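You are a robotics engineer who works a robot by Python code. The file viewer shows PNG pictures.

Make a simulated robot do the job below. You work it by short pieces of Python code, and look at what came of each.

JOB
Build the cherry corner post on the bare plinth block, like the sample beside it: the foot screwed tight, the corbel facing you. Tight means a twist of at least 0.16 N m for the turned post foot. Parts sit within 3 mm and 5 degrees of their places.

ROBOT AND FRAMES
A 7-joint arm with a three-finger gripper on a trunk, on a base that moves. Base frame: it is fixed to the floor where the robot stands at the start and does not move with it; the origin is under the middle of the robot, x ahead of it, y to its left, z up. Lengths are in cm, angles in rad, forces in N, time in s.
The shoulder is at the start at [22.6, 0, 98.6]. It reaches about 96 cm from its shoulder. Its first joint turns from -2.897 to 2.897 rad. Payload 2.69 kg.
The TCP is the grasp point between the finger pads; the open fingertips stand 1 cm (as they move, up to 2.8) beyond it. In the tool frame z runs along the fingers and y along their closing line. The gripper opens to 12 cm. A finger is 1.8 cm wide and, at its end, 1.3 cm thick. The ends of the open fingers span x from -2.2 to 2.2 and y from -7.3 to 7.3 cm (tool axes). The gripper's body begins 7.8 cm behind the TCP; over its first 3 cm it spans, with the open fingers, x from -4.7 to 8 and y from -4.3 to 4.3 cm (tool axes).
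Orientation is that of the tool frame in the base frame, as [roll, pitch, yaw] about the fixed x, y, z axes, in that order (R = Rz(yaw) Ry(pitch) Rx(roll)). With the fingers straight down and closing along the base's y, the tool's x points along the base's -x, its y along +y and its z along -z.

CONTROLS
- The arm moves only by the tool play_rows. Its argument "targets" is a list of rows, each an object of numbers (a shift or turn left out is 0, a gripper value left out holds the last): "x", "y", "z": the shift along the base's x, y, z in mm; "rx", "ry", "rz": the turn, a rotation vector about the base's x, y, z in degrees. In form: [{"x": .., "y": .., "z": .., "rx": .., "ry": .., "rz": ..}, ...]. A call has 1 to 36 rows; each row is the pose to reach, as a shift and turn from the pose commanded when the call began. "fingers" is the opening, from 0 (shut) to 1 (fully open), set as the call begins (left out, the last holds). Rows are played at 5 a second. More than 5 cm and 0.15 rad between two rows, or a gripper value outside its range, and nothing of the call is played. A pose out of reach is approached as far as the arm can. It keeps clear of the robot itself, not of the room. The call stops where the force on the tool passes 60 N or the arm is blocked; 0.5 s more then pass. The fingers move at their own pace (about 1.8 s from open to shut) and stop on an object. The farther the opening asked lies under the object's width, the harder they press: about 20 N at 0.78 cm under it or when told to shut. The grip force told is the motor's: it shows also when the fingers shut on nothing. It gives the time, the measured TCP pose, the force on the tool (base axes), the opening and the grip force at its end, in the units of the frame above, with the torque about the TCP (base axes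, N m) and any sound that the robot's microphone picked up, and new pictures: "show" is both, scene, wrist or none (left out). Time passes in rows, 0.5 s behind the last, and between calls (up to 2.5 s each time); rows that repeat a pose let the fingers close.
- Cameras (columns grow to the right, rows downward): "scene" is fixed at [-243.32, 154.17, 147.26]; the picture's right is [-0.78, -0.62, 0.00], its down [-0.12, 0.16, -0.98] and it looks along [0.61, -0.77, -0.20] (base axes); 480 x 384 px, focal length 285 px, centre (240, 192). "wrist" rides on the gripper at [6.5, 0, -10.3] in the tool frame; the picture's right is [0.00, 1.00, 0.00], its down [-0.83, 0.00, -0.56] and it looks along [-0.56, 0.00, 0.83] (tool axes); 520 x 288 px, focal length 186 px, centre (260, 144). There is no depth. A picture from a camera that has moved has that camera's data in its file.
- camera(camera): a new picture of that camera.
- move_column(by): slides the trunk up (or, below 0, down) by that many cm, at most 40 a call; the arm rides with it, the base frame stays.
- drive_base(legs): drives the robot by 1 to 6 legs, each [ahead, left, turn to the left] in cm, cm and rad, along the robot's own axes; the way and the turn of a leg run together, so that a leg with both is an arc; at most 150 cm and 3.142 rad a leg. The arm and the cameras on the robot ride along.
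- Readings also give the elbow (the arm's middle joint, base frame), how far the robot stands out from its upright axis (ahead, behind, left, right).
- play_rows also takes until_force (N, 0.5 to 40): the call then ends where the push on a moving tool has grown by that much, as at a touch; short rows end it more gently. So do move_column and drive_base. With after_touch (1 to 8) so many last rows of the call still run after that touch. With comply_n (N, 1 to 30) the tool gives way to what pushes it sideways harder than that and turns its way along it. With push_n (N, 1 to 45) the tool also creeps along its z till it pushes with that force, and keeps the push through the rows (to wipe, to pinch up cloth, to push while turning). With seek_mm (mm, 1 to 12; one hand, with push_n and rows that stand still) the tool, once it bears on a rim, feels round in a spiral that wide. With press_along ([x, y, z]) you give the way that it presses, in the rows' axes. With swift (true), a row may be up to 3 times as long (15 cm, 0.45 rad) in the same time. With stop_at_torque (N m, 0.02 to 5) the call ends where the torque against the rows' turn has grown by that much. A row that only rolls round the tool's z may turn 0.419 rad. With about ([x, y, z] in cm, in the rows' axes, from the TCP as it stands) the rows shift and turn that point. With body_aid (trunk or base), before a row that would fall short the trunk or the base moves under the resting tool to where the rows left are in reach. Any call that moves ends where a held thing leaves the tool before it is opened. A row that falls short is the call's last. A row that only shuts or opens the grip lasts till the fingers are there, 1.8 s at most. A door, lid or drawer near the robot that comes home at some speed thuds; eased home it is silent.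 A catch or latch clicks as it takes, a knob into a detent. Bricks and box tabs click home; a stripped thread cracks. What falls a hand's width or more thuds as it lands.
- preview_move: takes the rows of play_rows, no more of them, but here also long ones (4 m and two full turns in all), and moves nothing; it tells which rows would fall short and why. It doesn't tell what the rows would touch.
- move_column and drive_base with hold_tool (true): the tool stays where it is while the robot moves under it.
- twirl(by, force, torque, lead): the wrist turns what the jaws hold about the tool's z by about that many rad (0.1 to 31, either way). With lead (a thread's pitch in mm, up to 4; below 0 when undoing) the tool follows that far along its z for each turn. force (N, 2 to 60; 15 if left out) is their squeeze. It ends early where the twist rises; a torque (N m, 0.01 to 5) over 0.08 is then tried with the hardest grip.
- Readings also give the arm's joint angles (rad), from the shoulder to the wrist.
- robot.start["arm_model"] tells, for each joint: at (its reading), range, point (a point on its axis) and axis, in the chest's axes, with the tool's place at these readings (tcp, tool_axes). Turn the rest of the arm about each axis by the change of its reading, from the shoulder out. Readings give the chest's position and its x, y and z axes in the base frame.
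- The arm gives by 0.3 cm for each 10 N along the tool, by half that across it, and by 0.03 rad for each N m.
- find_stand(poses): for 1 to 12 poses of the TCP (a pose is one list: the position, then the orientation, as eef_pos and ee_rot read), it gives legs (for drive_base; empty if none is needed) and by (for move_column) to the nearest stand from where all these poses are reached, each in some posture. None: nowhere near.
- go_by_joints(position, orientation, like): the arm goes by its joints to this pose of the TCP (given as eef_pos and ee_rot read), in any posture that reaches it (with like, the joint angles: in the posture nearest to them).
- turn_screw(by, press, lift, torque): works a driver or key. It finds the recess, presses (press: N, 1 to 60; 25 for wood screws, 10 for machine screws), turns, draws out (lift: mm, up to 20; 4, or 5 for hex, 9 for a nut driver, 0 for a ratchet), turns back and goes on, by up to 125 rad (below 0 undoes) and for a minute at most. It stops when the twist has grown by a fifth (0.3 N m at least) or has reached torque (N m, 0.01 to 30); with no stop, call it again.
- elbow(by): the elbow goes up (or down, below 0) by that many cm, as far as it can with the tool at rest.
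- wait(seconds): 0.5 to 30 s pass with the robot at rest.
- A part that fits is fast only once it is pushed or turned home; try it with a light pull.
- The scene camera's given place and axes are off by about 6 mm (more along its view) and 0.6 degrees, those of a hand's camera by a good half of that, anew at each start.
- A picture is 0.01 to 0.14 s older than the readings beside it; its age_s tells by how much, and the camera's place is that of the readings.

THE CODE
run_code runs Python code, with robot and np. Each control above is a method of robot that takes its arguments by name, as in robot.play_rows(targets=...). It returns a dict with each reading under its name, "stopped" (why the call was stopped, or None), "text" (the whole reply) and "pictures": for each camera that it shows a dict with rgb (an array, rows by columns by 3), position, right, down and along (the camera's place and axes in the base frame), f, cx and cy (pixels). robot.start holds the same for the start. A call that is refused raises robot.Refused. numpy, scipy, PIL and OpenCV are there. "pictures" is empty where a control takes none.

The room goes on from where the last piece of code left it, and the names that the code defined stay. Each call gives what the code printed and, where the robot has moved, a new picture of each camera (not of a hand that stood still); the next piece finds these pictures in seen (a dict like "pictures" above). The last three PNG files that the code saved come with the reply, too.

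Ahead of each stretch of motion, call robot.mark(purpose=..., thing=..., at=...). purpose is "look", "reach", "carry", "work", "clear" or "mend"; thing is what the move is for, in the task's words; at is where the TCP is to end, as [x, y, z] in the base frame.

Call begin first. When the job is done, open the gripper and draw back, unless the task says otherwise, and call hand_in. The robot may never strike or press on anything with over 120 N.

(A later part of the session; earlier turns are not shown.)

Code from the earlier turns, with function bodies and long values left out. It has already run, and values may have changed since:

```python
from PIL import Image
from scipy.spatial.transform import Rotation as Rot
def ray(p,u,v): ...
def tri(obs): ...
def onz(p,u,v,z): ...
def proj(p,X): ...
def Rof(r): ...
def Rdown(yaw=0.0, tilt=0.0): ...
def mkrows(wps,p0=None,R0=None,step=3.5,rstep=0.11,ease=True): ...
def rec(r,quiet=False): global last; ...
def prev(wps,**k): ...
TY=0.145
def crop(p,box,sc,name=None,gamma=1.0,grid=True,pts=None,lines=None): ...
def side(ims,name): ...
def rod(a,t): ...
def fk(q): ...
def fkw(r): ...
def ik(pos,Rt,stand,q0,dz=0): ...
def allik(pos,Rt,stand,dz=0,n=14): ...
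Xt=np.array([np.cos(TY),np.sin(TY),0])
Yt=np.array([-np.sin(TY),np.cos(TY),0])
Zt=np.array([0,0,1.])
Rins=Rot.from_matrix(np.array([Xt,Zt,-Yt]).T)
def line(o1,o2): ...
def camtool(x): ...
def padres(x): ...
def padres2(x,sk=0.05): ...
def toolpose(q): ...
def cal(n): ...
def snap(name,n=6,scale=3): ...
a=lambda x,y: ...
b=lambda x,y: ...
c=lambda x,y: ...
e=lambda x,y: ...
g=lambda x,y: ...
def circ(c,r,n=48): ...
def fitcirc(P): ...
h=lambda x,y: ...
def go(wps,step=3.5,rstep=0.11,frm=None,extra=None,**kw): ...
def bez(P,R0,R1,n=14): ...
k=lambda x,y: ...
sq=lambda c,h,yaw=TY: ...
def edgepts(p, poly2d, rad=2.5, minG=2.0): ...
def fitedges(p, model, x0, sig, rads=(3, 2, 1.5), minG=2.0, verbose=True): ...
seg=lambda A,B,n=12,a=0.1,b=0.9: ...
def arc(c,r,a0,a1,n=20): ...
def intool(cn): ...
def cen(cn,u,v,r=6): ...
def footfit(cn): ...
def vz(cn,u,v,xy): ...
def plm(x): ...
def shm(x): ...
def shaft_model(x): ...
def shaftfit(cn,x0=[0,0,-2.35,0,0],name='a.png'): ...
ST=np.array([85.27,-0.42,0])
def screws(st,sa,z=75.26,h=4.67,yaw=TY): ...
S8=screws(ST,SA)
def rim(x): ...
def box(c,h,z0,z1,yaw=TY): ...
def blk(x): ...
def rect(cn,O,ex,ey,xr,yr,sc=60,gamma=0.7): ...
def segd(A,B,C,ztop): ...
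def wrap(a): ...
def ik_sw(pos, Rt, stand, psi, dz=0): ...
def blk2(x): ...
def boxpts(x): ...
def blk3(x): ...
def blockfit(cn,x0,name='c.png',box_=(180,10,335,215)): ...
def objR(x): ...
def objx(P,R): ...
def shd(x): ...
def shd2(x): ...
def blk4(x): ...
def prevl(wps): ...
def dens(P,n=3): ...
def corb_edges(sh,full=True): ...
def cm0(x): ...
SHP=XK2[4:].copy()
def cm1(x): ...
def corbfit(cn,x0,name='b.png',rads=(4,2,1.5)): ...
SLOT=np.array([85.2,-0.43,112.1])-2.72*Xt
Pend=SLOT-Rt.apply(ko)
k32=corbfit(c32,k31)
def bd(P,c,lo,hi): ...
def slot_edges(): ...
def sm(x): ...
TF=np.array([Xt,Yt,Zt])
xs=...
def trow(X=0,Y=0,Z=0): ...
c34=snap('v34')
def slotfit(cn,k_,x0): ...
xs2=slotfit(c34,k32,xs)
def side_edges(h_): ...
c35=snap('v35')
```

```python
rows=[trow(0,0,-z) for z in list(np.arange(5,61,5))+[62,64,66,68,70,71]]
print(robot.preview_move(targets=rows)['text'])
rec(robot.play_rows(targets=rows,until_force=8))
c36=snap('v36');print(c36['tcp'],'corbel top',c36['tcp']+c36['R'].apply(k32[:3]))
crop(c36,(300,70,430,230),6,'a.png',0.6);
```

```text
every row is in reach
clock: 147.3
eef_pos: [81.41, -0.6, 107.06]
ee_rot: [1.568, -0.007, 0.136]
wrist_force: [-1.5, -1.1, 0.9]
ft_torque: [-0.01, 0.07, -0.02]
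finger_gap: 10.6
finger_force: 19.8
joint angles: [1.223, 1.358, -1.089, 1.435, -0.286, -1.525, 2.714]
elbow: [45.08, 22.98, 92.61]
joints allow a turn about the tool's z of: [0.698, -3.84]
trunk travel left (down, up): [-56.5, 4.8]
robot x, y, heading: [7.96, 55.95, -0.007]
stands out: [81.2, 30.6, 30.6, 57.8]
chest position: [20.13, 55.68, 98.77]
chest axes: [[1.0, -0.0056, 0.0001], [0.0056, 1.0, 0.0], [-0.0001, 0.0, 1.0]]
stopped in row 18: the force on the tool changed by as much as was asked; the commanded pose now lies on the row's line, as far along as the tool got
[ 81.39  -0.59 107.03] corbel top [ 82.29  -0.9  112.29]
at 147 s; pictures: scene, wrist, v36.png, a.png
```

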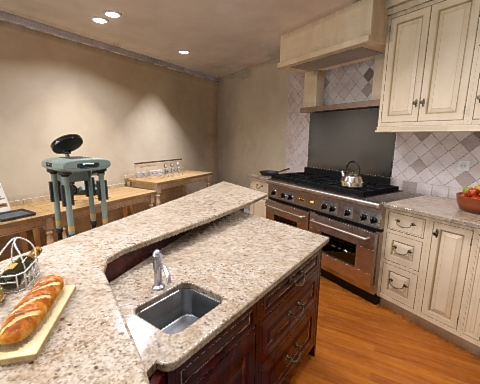

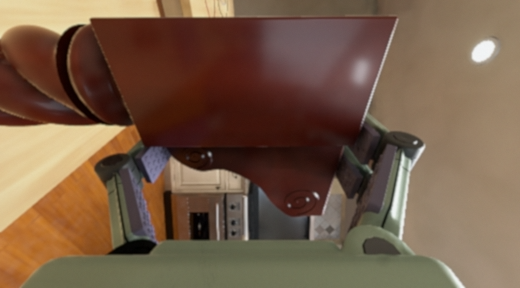

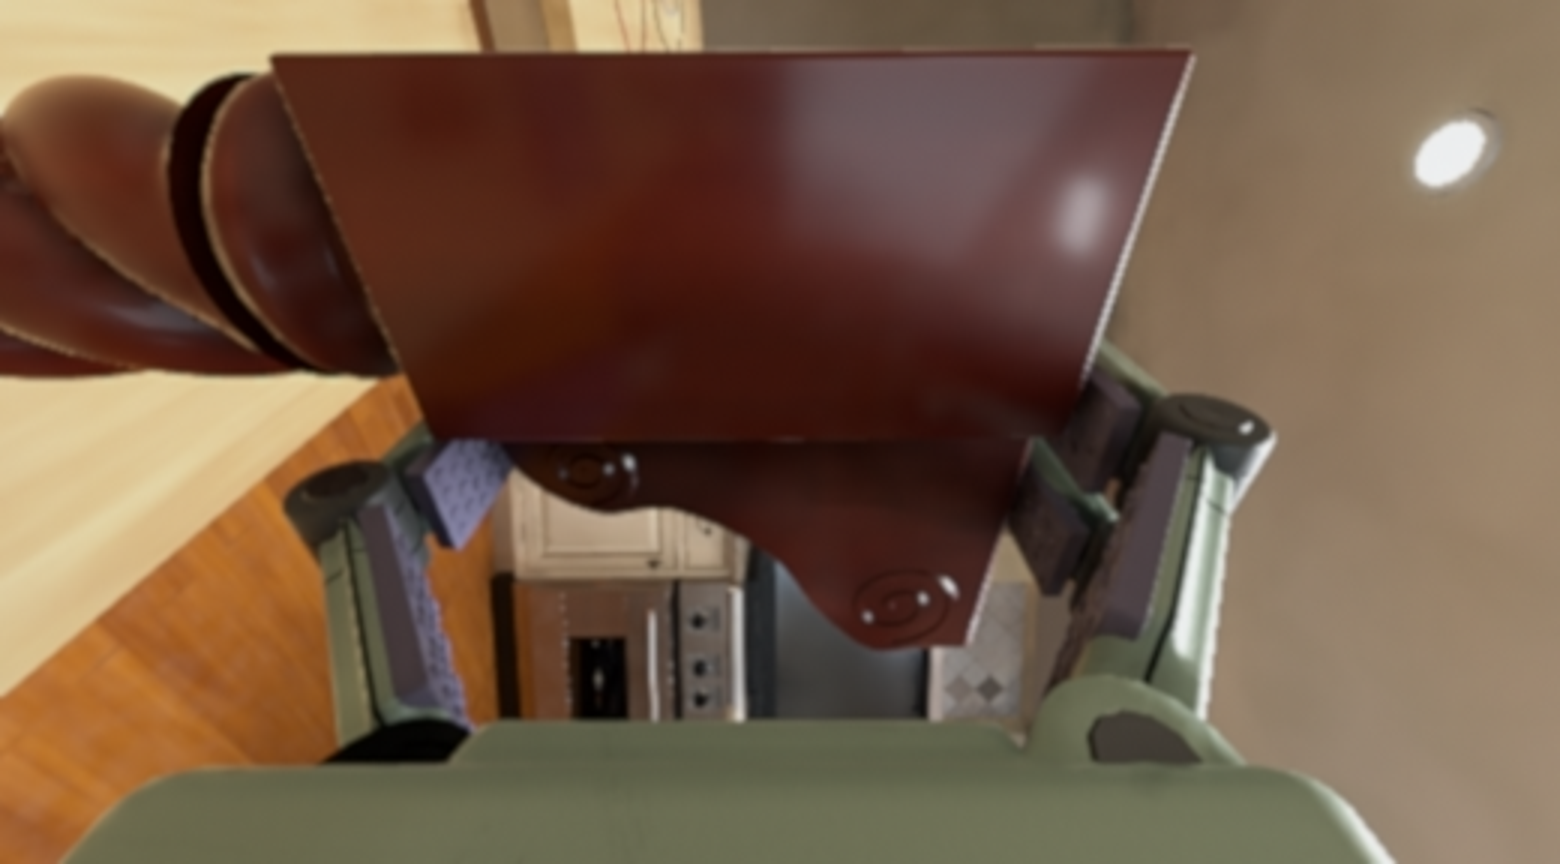

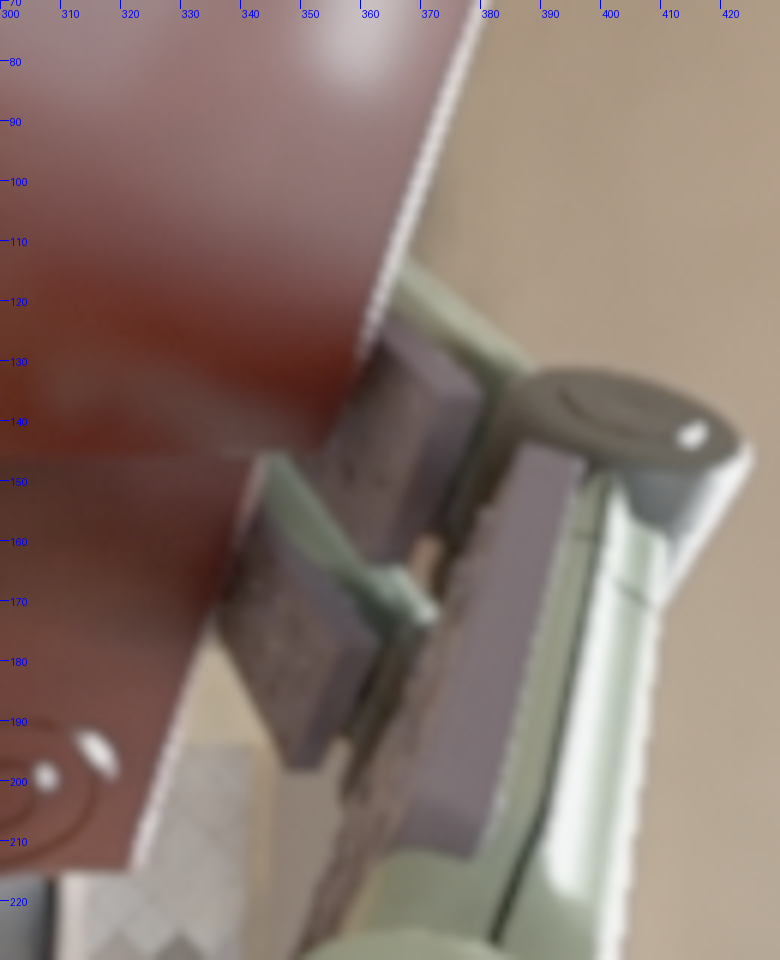

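```python
def face_edges(h_=2.73,H=10.85):
    return [seg([0,h_,0],[0,h_,-H],20),seg([2*h_,h_,0],[2*h_,h_,-H],20),seg([0,h_,0],[2*h_,h_,0],20),seg([0,h_,-H],[2*h_,h_,-H],20)]
sm3=lambda x:[(0,objR(x).apply(L)+x[:3]) for L in face_edges()]
def flush(cn):
    x=fitedges(cn,sm3,np.r_[SLOT+[0,0,0.15],TY,0,0],[1,1,1,.05,.02,.02],rads=(6,3,2));print('block yaw',x[3].round(4),'corbel top - slot top',TF@(cn['tcp']+cn['R'].apply(k32[:3])-x[:3]))
flush(c36)
rec(robot.play_rows(targets=[trow(-0.2,-0.2,-z) for z in (2.5,5,7,7,7)]))
c37=snap('v37');print(c37['tcp']);flush(c37)
```

```text
fit [ 82.49  -0.75 112.2    0.11   0.01  -0.  ] +- [0.01 0.03 0.01 0.   0.01 0.  ] n 75 mad 0.21
block yaw 0.1086 corbel top - slot top [-0.22 -0.12  0.08]
clock: 148.3
eef_pos: [81.42, -0.52, 106.94]
ee_rot: [1.568, -0.011, 0.138]
wrist_force: [-3.2, -0.8, 12.7]
mean force: [-2.67, -0.24, 13.17]
ft_torque: [0.09, -0.1, 0.04]
finger_gap: 10.6
finger_force: 19.8
joint angles: [1.22, 1.351, -1.086, 1.433, -0.291, -1.522, 2.716]
elbow: [45.05, 23.42, 92.62]
joints allow a turn about the tool's z of: [0.698, -6.283]
trunk travel left (down, up): [-56.5, 4.8]
robot x, y, heading: [7.96, 55.95, -0.007]
stands out: [81.1, 30.6, 30.6, 57.9]
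chest position: [20.07, 55.84, 98.77]
chest axes: [[1.0, -0.0057, 0.0013], [0.0057, 1.0, -0.0008], [-0.0013, 0.0008, 1.0]]
[ 81.41  -0.57 106.94]
fit [ 82.5   -0.74 112.12   0.11   0.01  -0.01] +- [0.01 0.03 0.01 0.   0.   0.  ] n 75 mad 0.26
block yaw 0.1107 corbel top - slot top [-0.22 -0.12  0.07]
at 148 s; pictures: scene, wrist, v37.png
```

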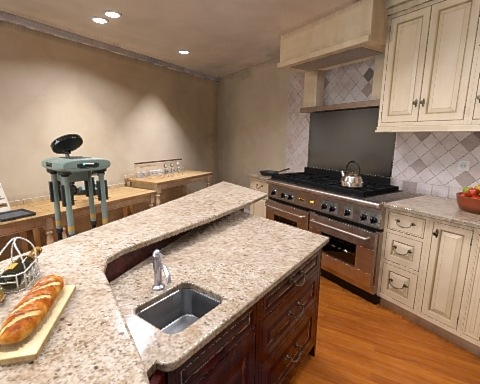

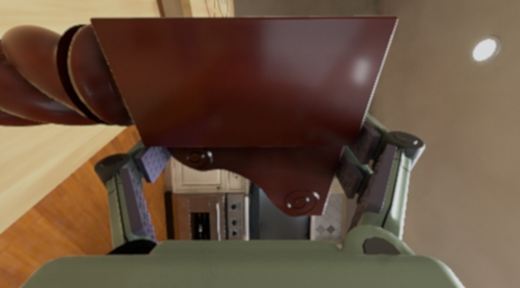

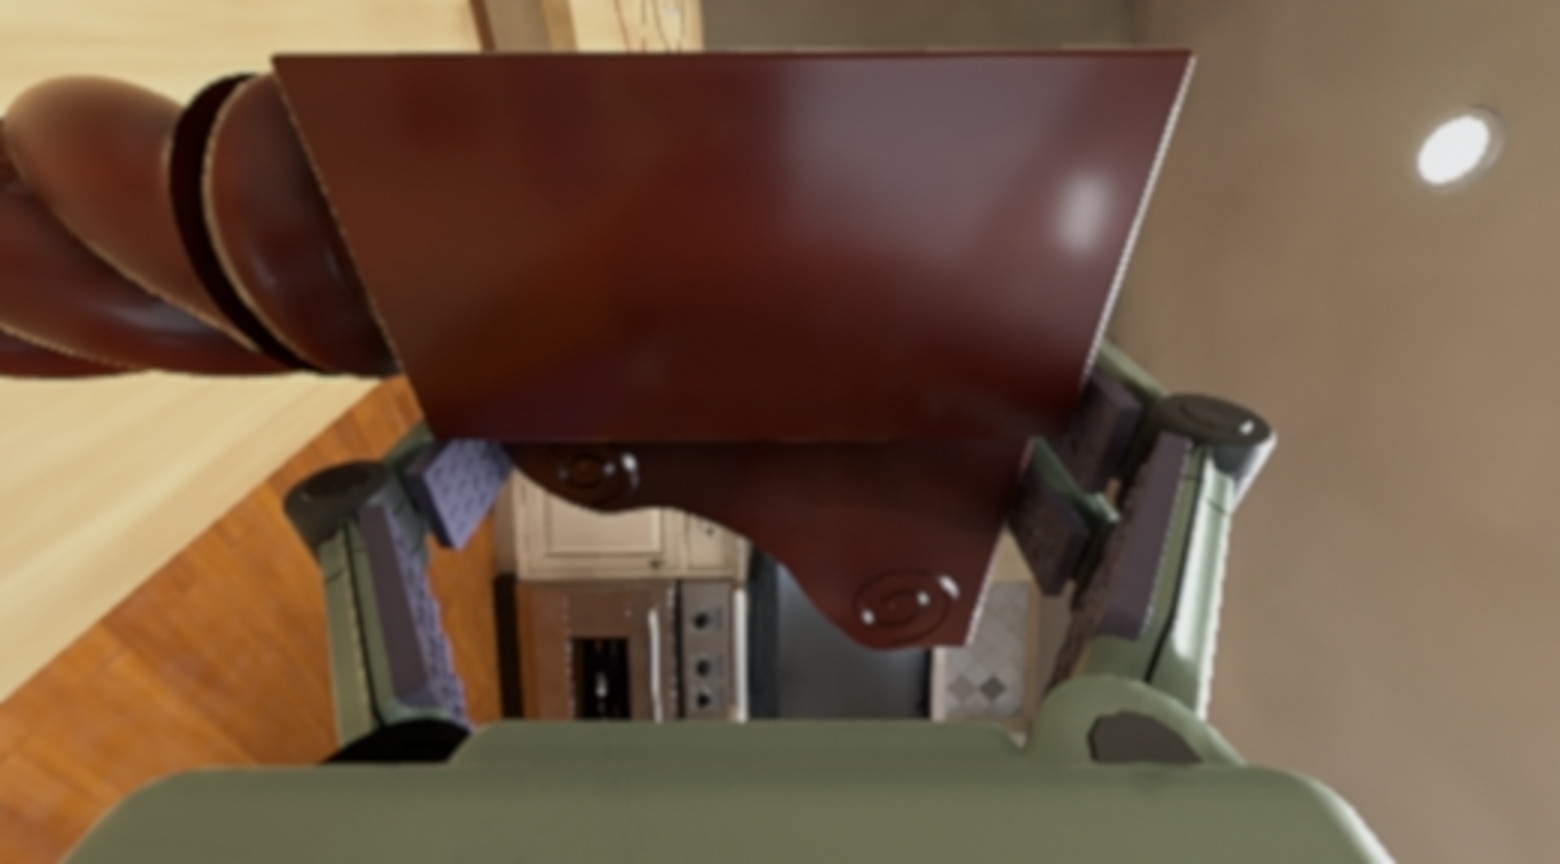

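```python
t0=c37['tcp'];R0=c37['R']
E=ST-11*Xt+11*Yt+[0,0,106];RE=Rot.from_euler('z',0.85)*Rins
robot.mark(purpose='clear',thing='corbel',at=E.tolist())
b0=trow(-0.3,0,7)
rows=[dict(b0) for i in range(4)]
r2=mkrows([(t0+4.2*Yt-0.6*Xt,R0)]+bez([t0+4.2*Yt-0.6*Xt,t0+8*Yt-1.5*Xt,E],R0,RE,8),p0=t0,R0=R0,step=1.8,rstep=0.12)
for r_ in r2:
    for k_ in b0:r_[k_]+=b0[k_]
rows+=r2
print(robot.preview_move(targets=rows)['text'])
rec(robot.play_rows(targets=rows,fingers=1.0))
c38=snap('v38');print(c38['tcp'])
Image.fromarray((255*(c38['rgb']/255)**0.7).astype(np.uint8)).rotate(90,expand=True).resize((720,1300),Image.BICUBIC).save('a.png')
```

```text
every row is in reach
clock: 152.2
eef_pos: [72.91, 8.99, 106.09]
ee_rot: [1.572, 0.007, 0.995]
wrist_force: [0.3, -0.4, -0.5]
ft_torque: [0.0, -0.01, 0.02]
finger_gap: 11.97
finger_force: 0.1
joint angles: [1.827, 1.098, -1.031, 2.11, 0.49, -0.902, 2.208]
elbow: [24.59, 23.21, 84.15]
joints allow a turn about the tool's z of: [3.316, -2.269]
trunk travel left (down, up): [-56.5, 4.8]
robot x, y, heading: [7.96, 55.95, -0.007]
stands out: [67.8, 30.6, 30.6, 48.9]
chest position: [20.17, 55.66, 98.82]
chest axes: [[1.0, -0.0056, 0.0], [0.0056, 1.0, 0.0], [0.0, 0.0, 1.0]]
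[ 73.     8.93 106.05]
at 152 s; pictures: scene, wrist, v38.png, a.png
```

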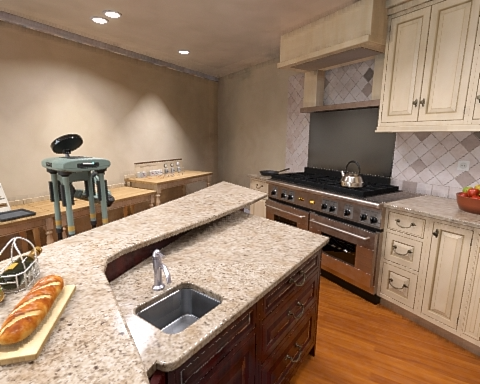

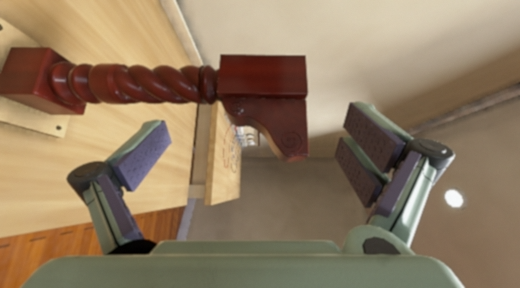

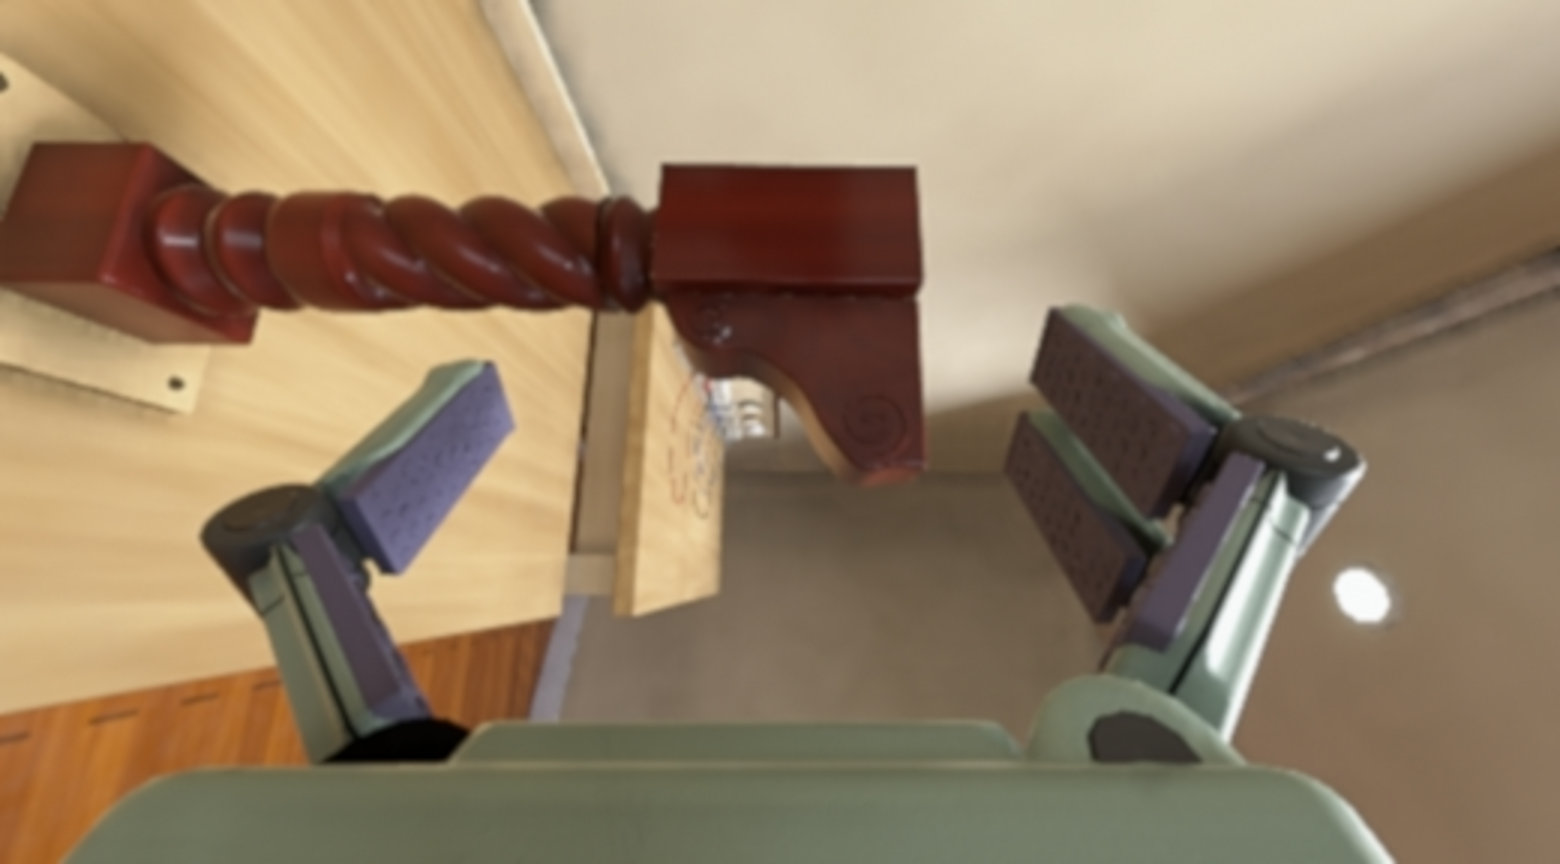

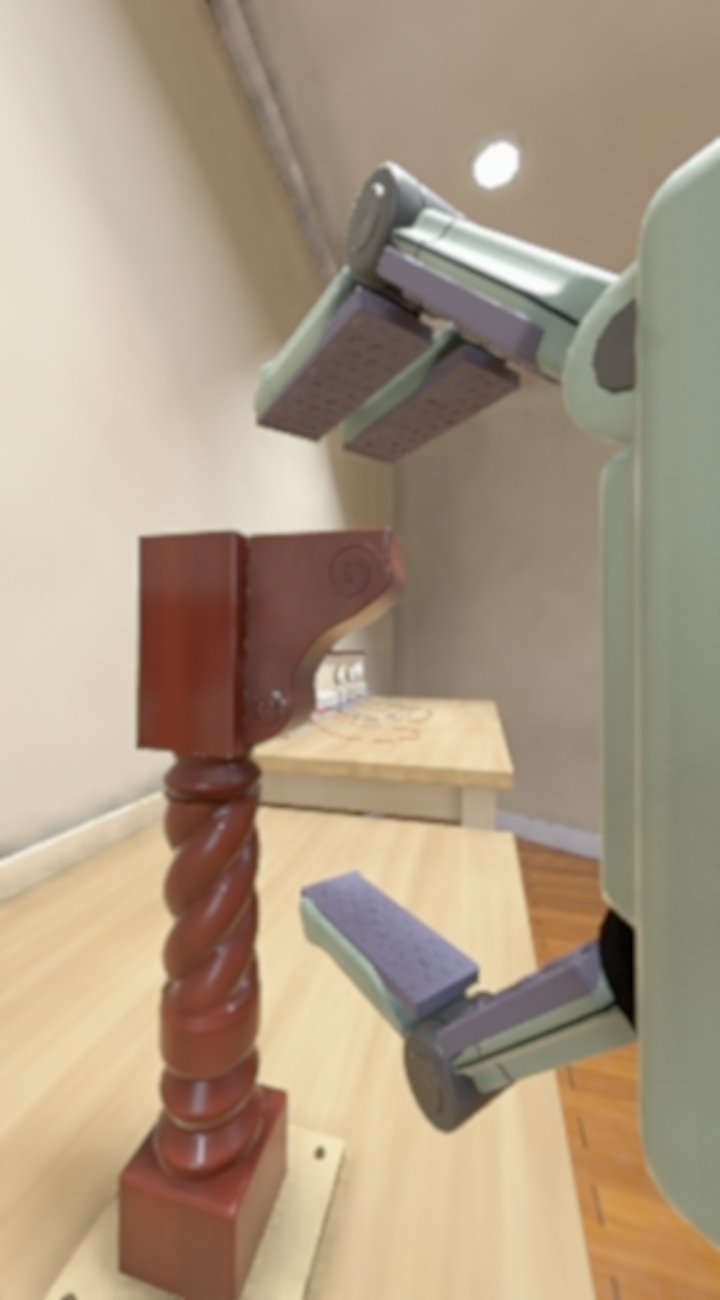

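```python
def fin(x):
    h_=2.72;R=objR(x);dz=x[6]
    E=[seg([h_,h_,0],[h_,h_,10.8]),seg([h_,h_,10.8],[-h_,h_,10.8]),seg([h_,h_,0],[1.0,h_,0],5)]
    M=np.array([[1,0,0],[0,0,-1],[0,1,0]]);ce=corb_edges(SHP)
    E+=[L@M.T+[-h_-x[7],0,10.8+dz] for L in (ce[0],ce[1],ce[12])]
    E+=[(ce[11]*[1,1,-1])@M.T+[-h_-x[7],0,10.8+dz],(ce[1]*[1,1,-1])@M.T+[-h_-x[7],0,10.8+dz]]
    return [(0,R.apply(L)+x[:3]) for L in E]
xf=fitedges(c38,fin,[85.22,-0.43,101.3,TY,0,0,0,0.1],[.1,.1,.5,.1,.03,.03,.5,.05],rads=(4,2,1.5))
print('yaw off (deg)',np.degrees(xf[3]-TY).round(2),'lean',np.degrees(xf[4:6]),'corbel above block',xf[6].round(2))
side([crop(c38,(0,20,330,175),4,None,0.7,lines=[proj(c38,L) for j,L in fin(np.r_[85.25,-0.42,101.28,TY,0,0,0,0.1])]+[proj(c38,sq(ST+[0,0,80.0],3.22)),proj(c38,arc(ST+[0,0,85.3],2.65,0.8,3.6))],pts=proj(c38,S8[:4]))],'a.png')
```

```text
fit [ 85.32  -0.43 101.33   0.15  -0.    -0.02   0.03   0.16] +- [0.04 0.05 0.02 0.01 0.01 0.01 0.03 0.04] n 88 mad 0.18
yaw off (deg) 0.51 lean [-0.14 -1.01] corbel above block 0.03
at 152 s; pictures: a.png
```

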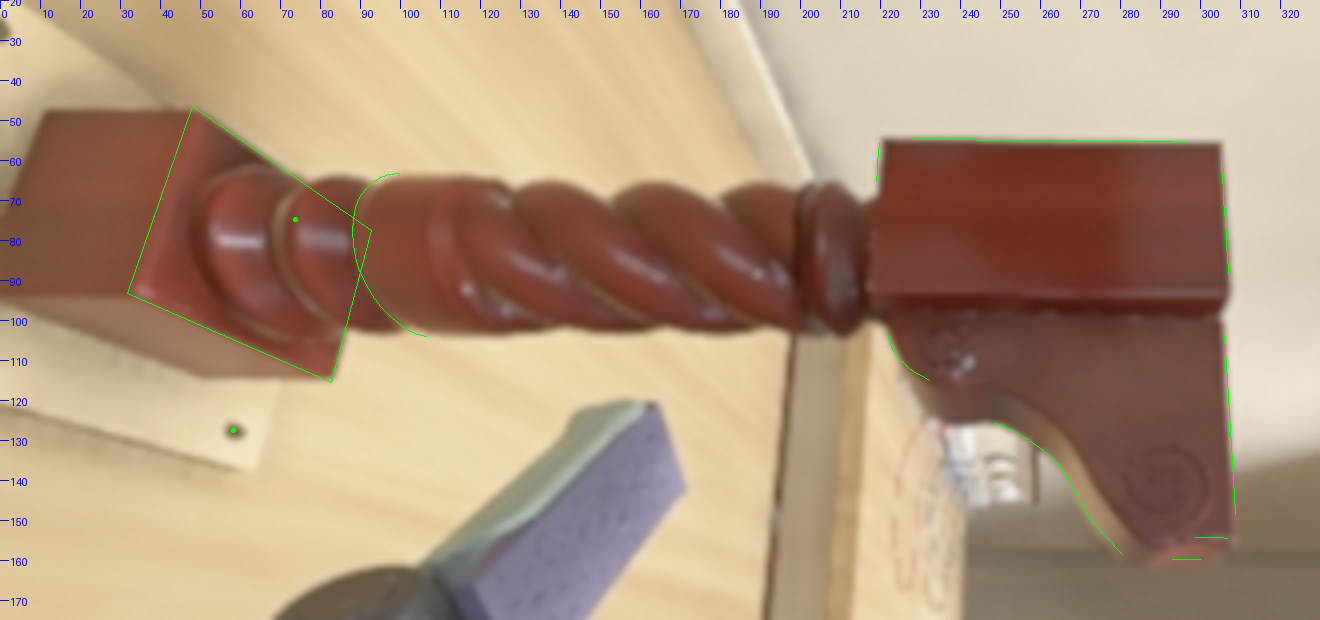

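Request:
hand_in()

```text
Handed in.
```

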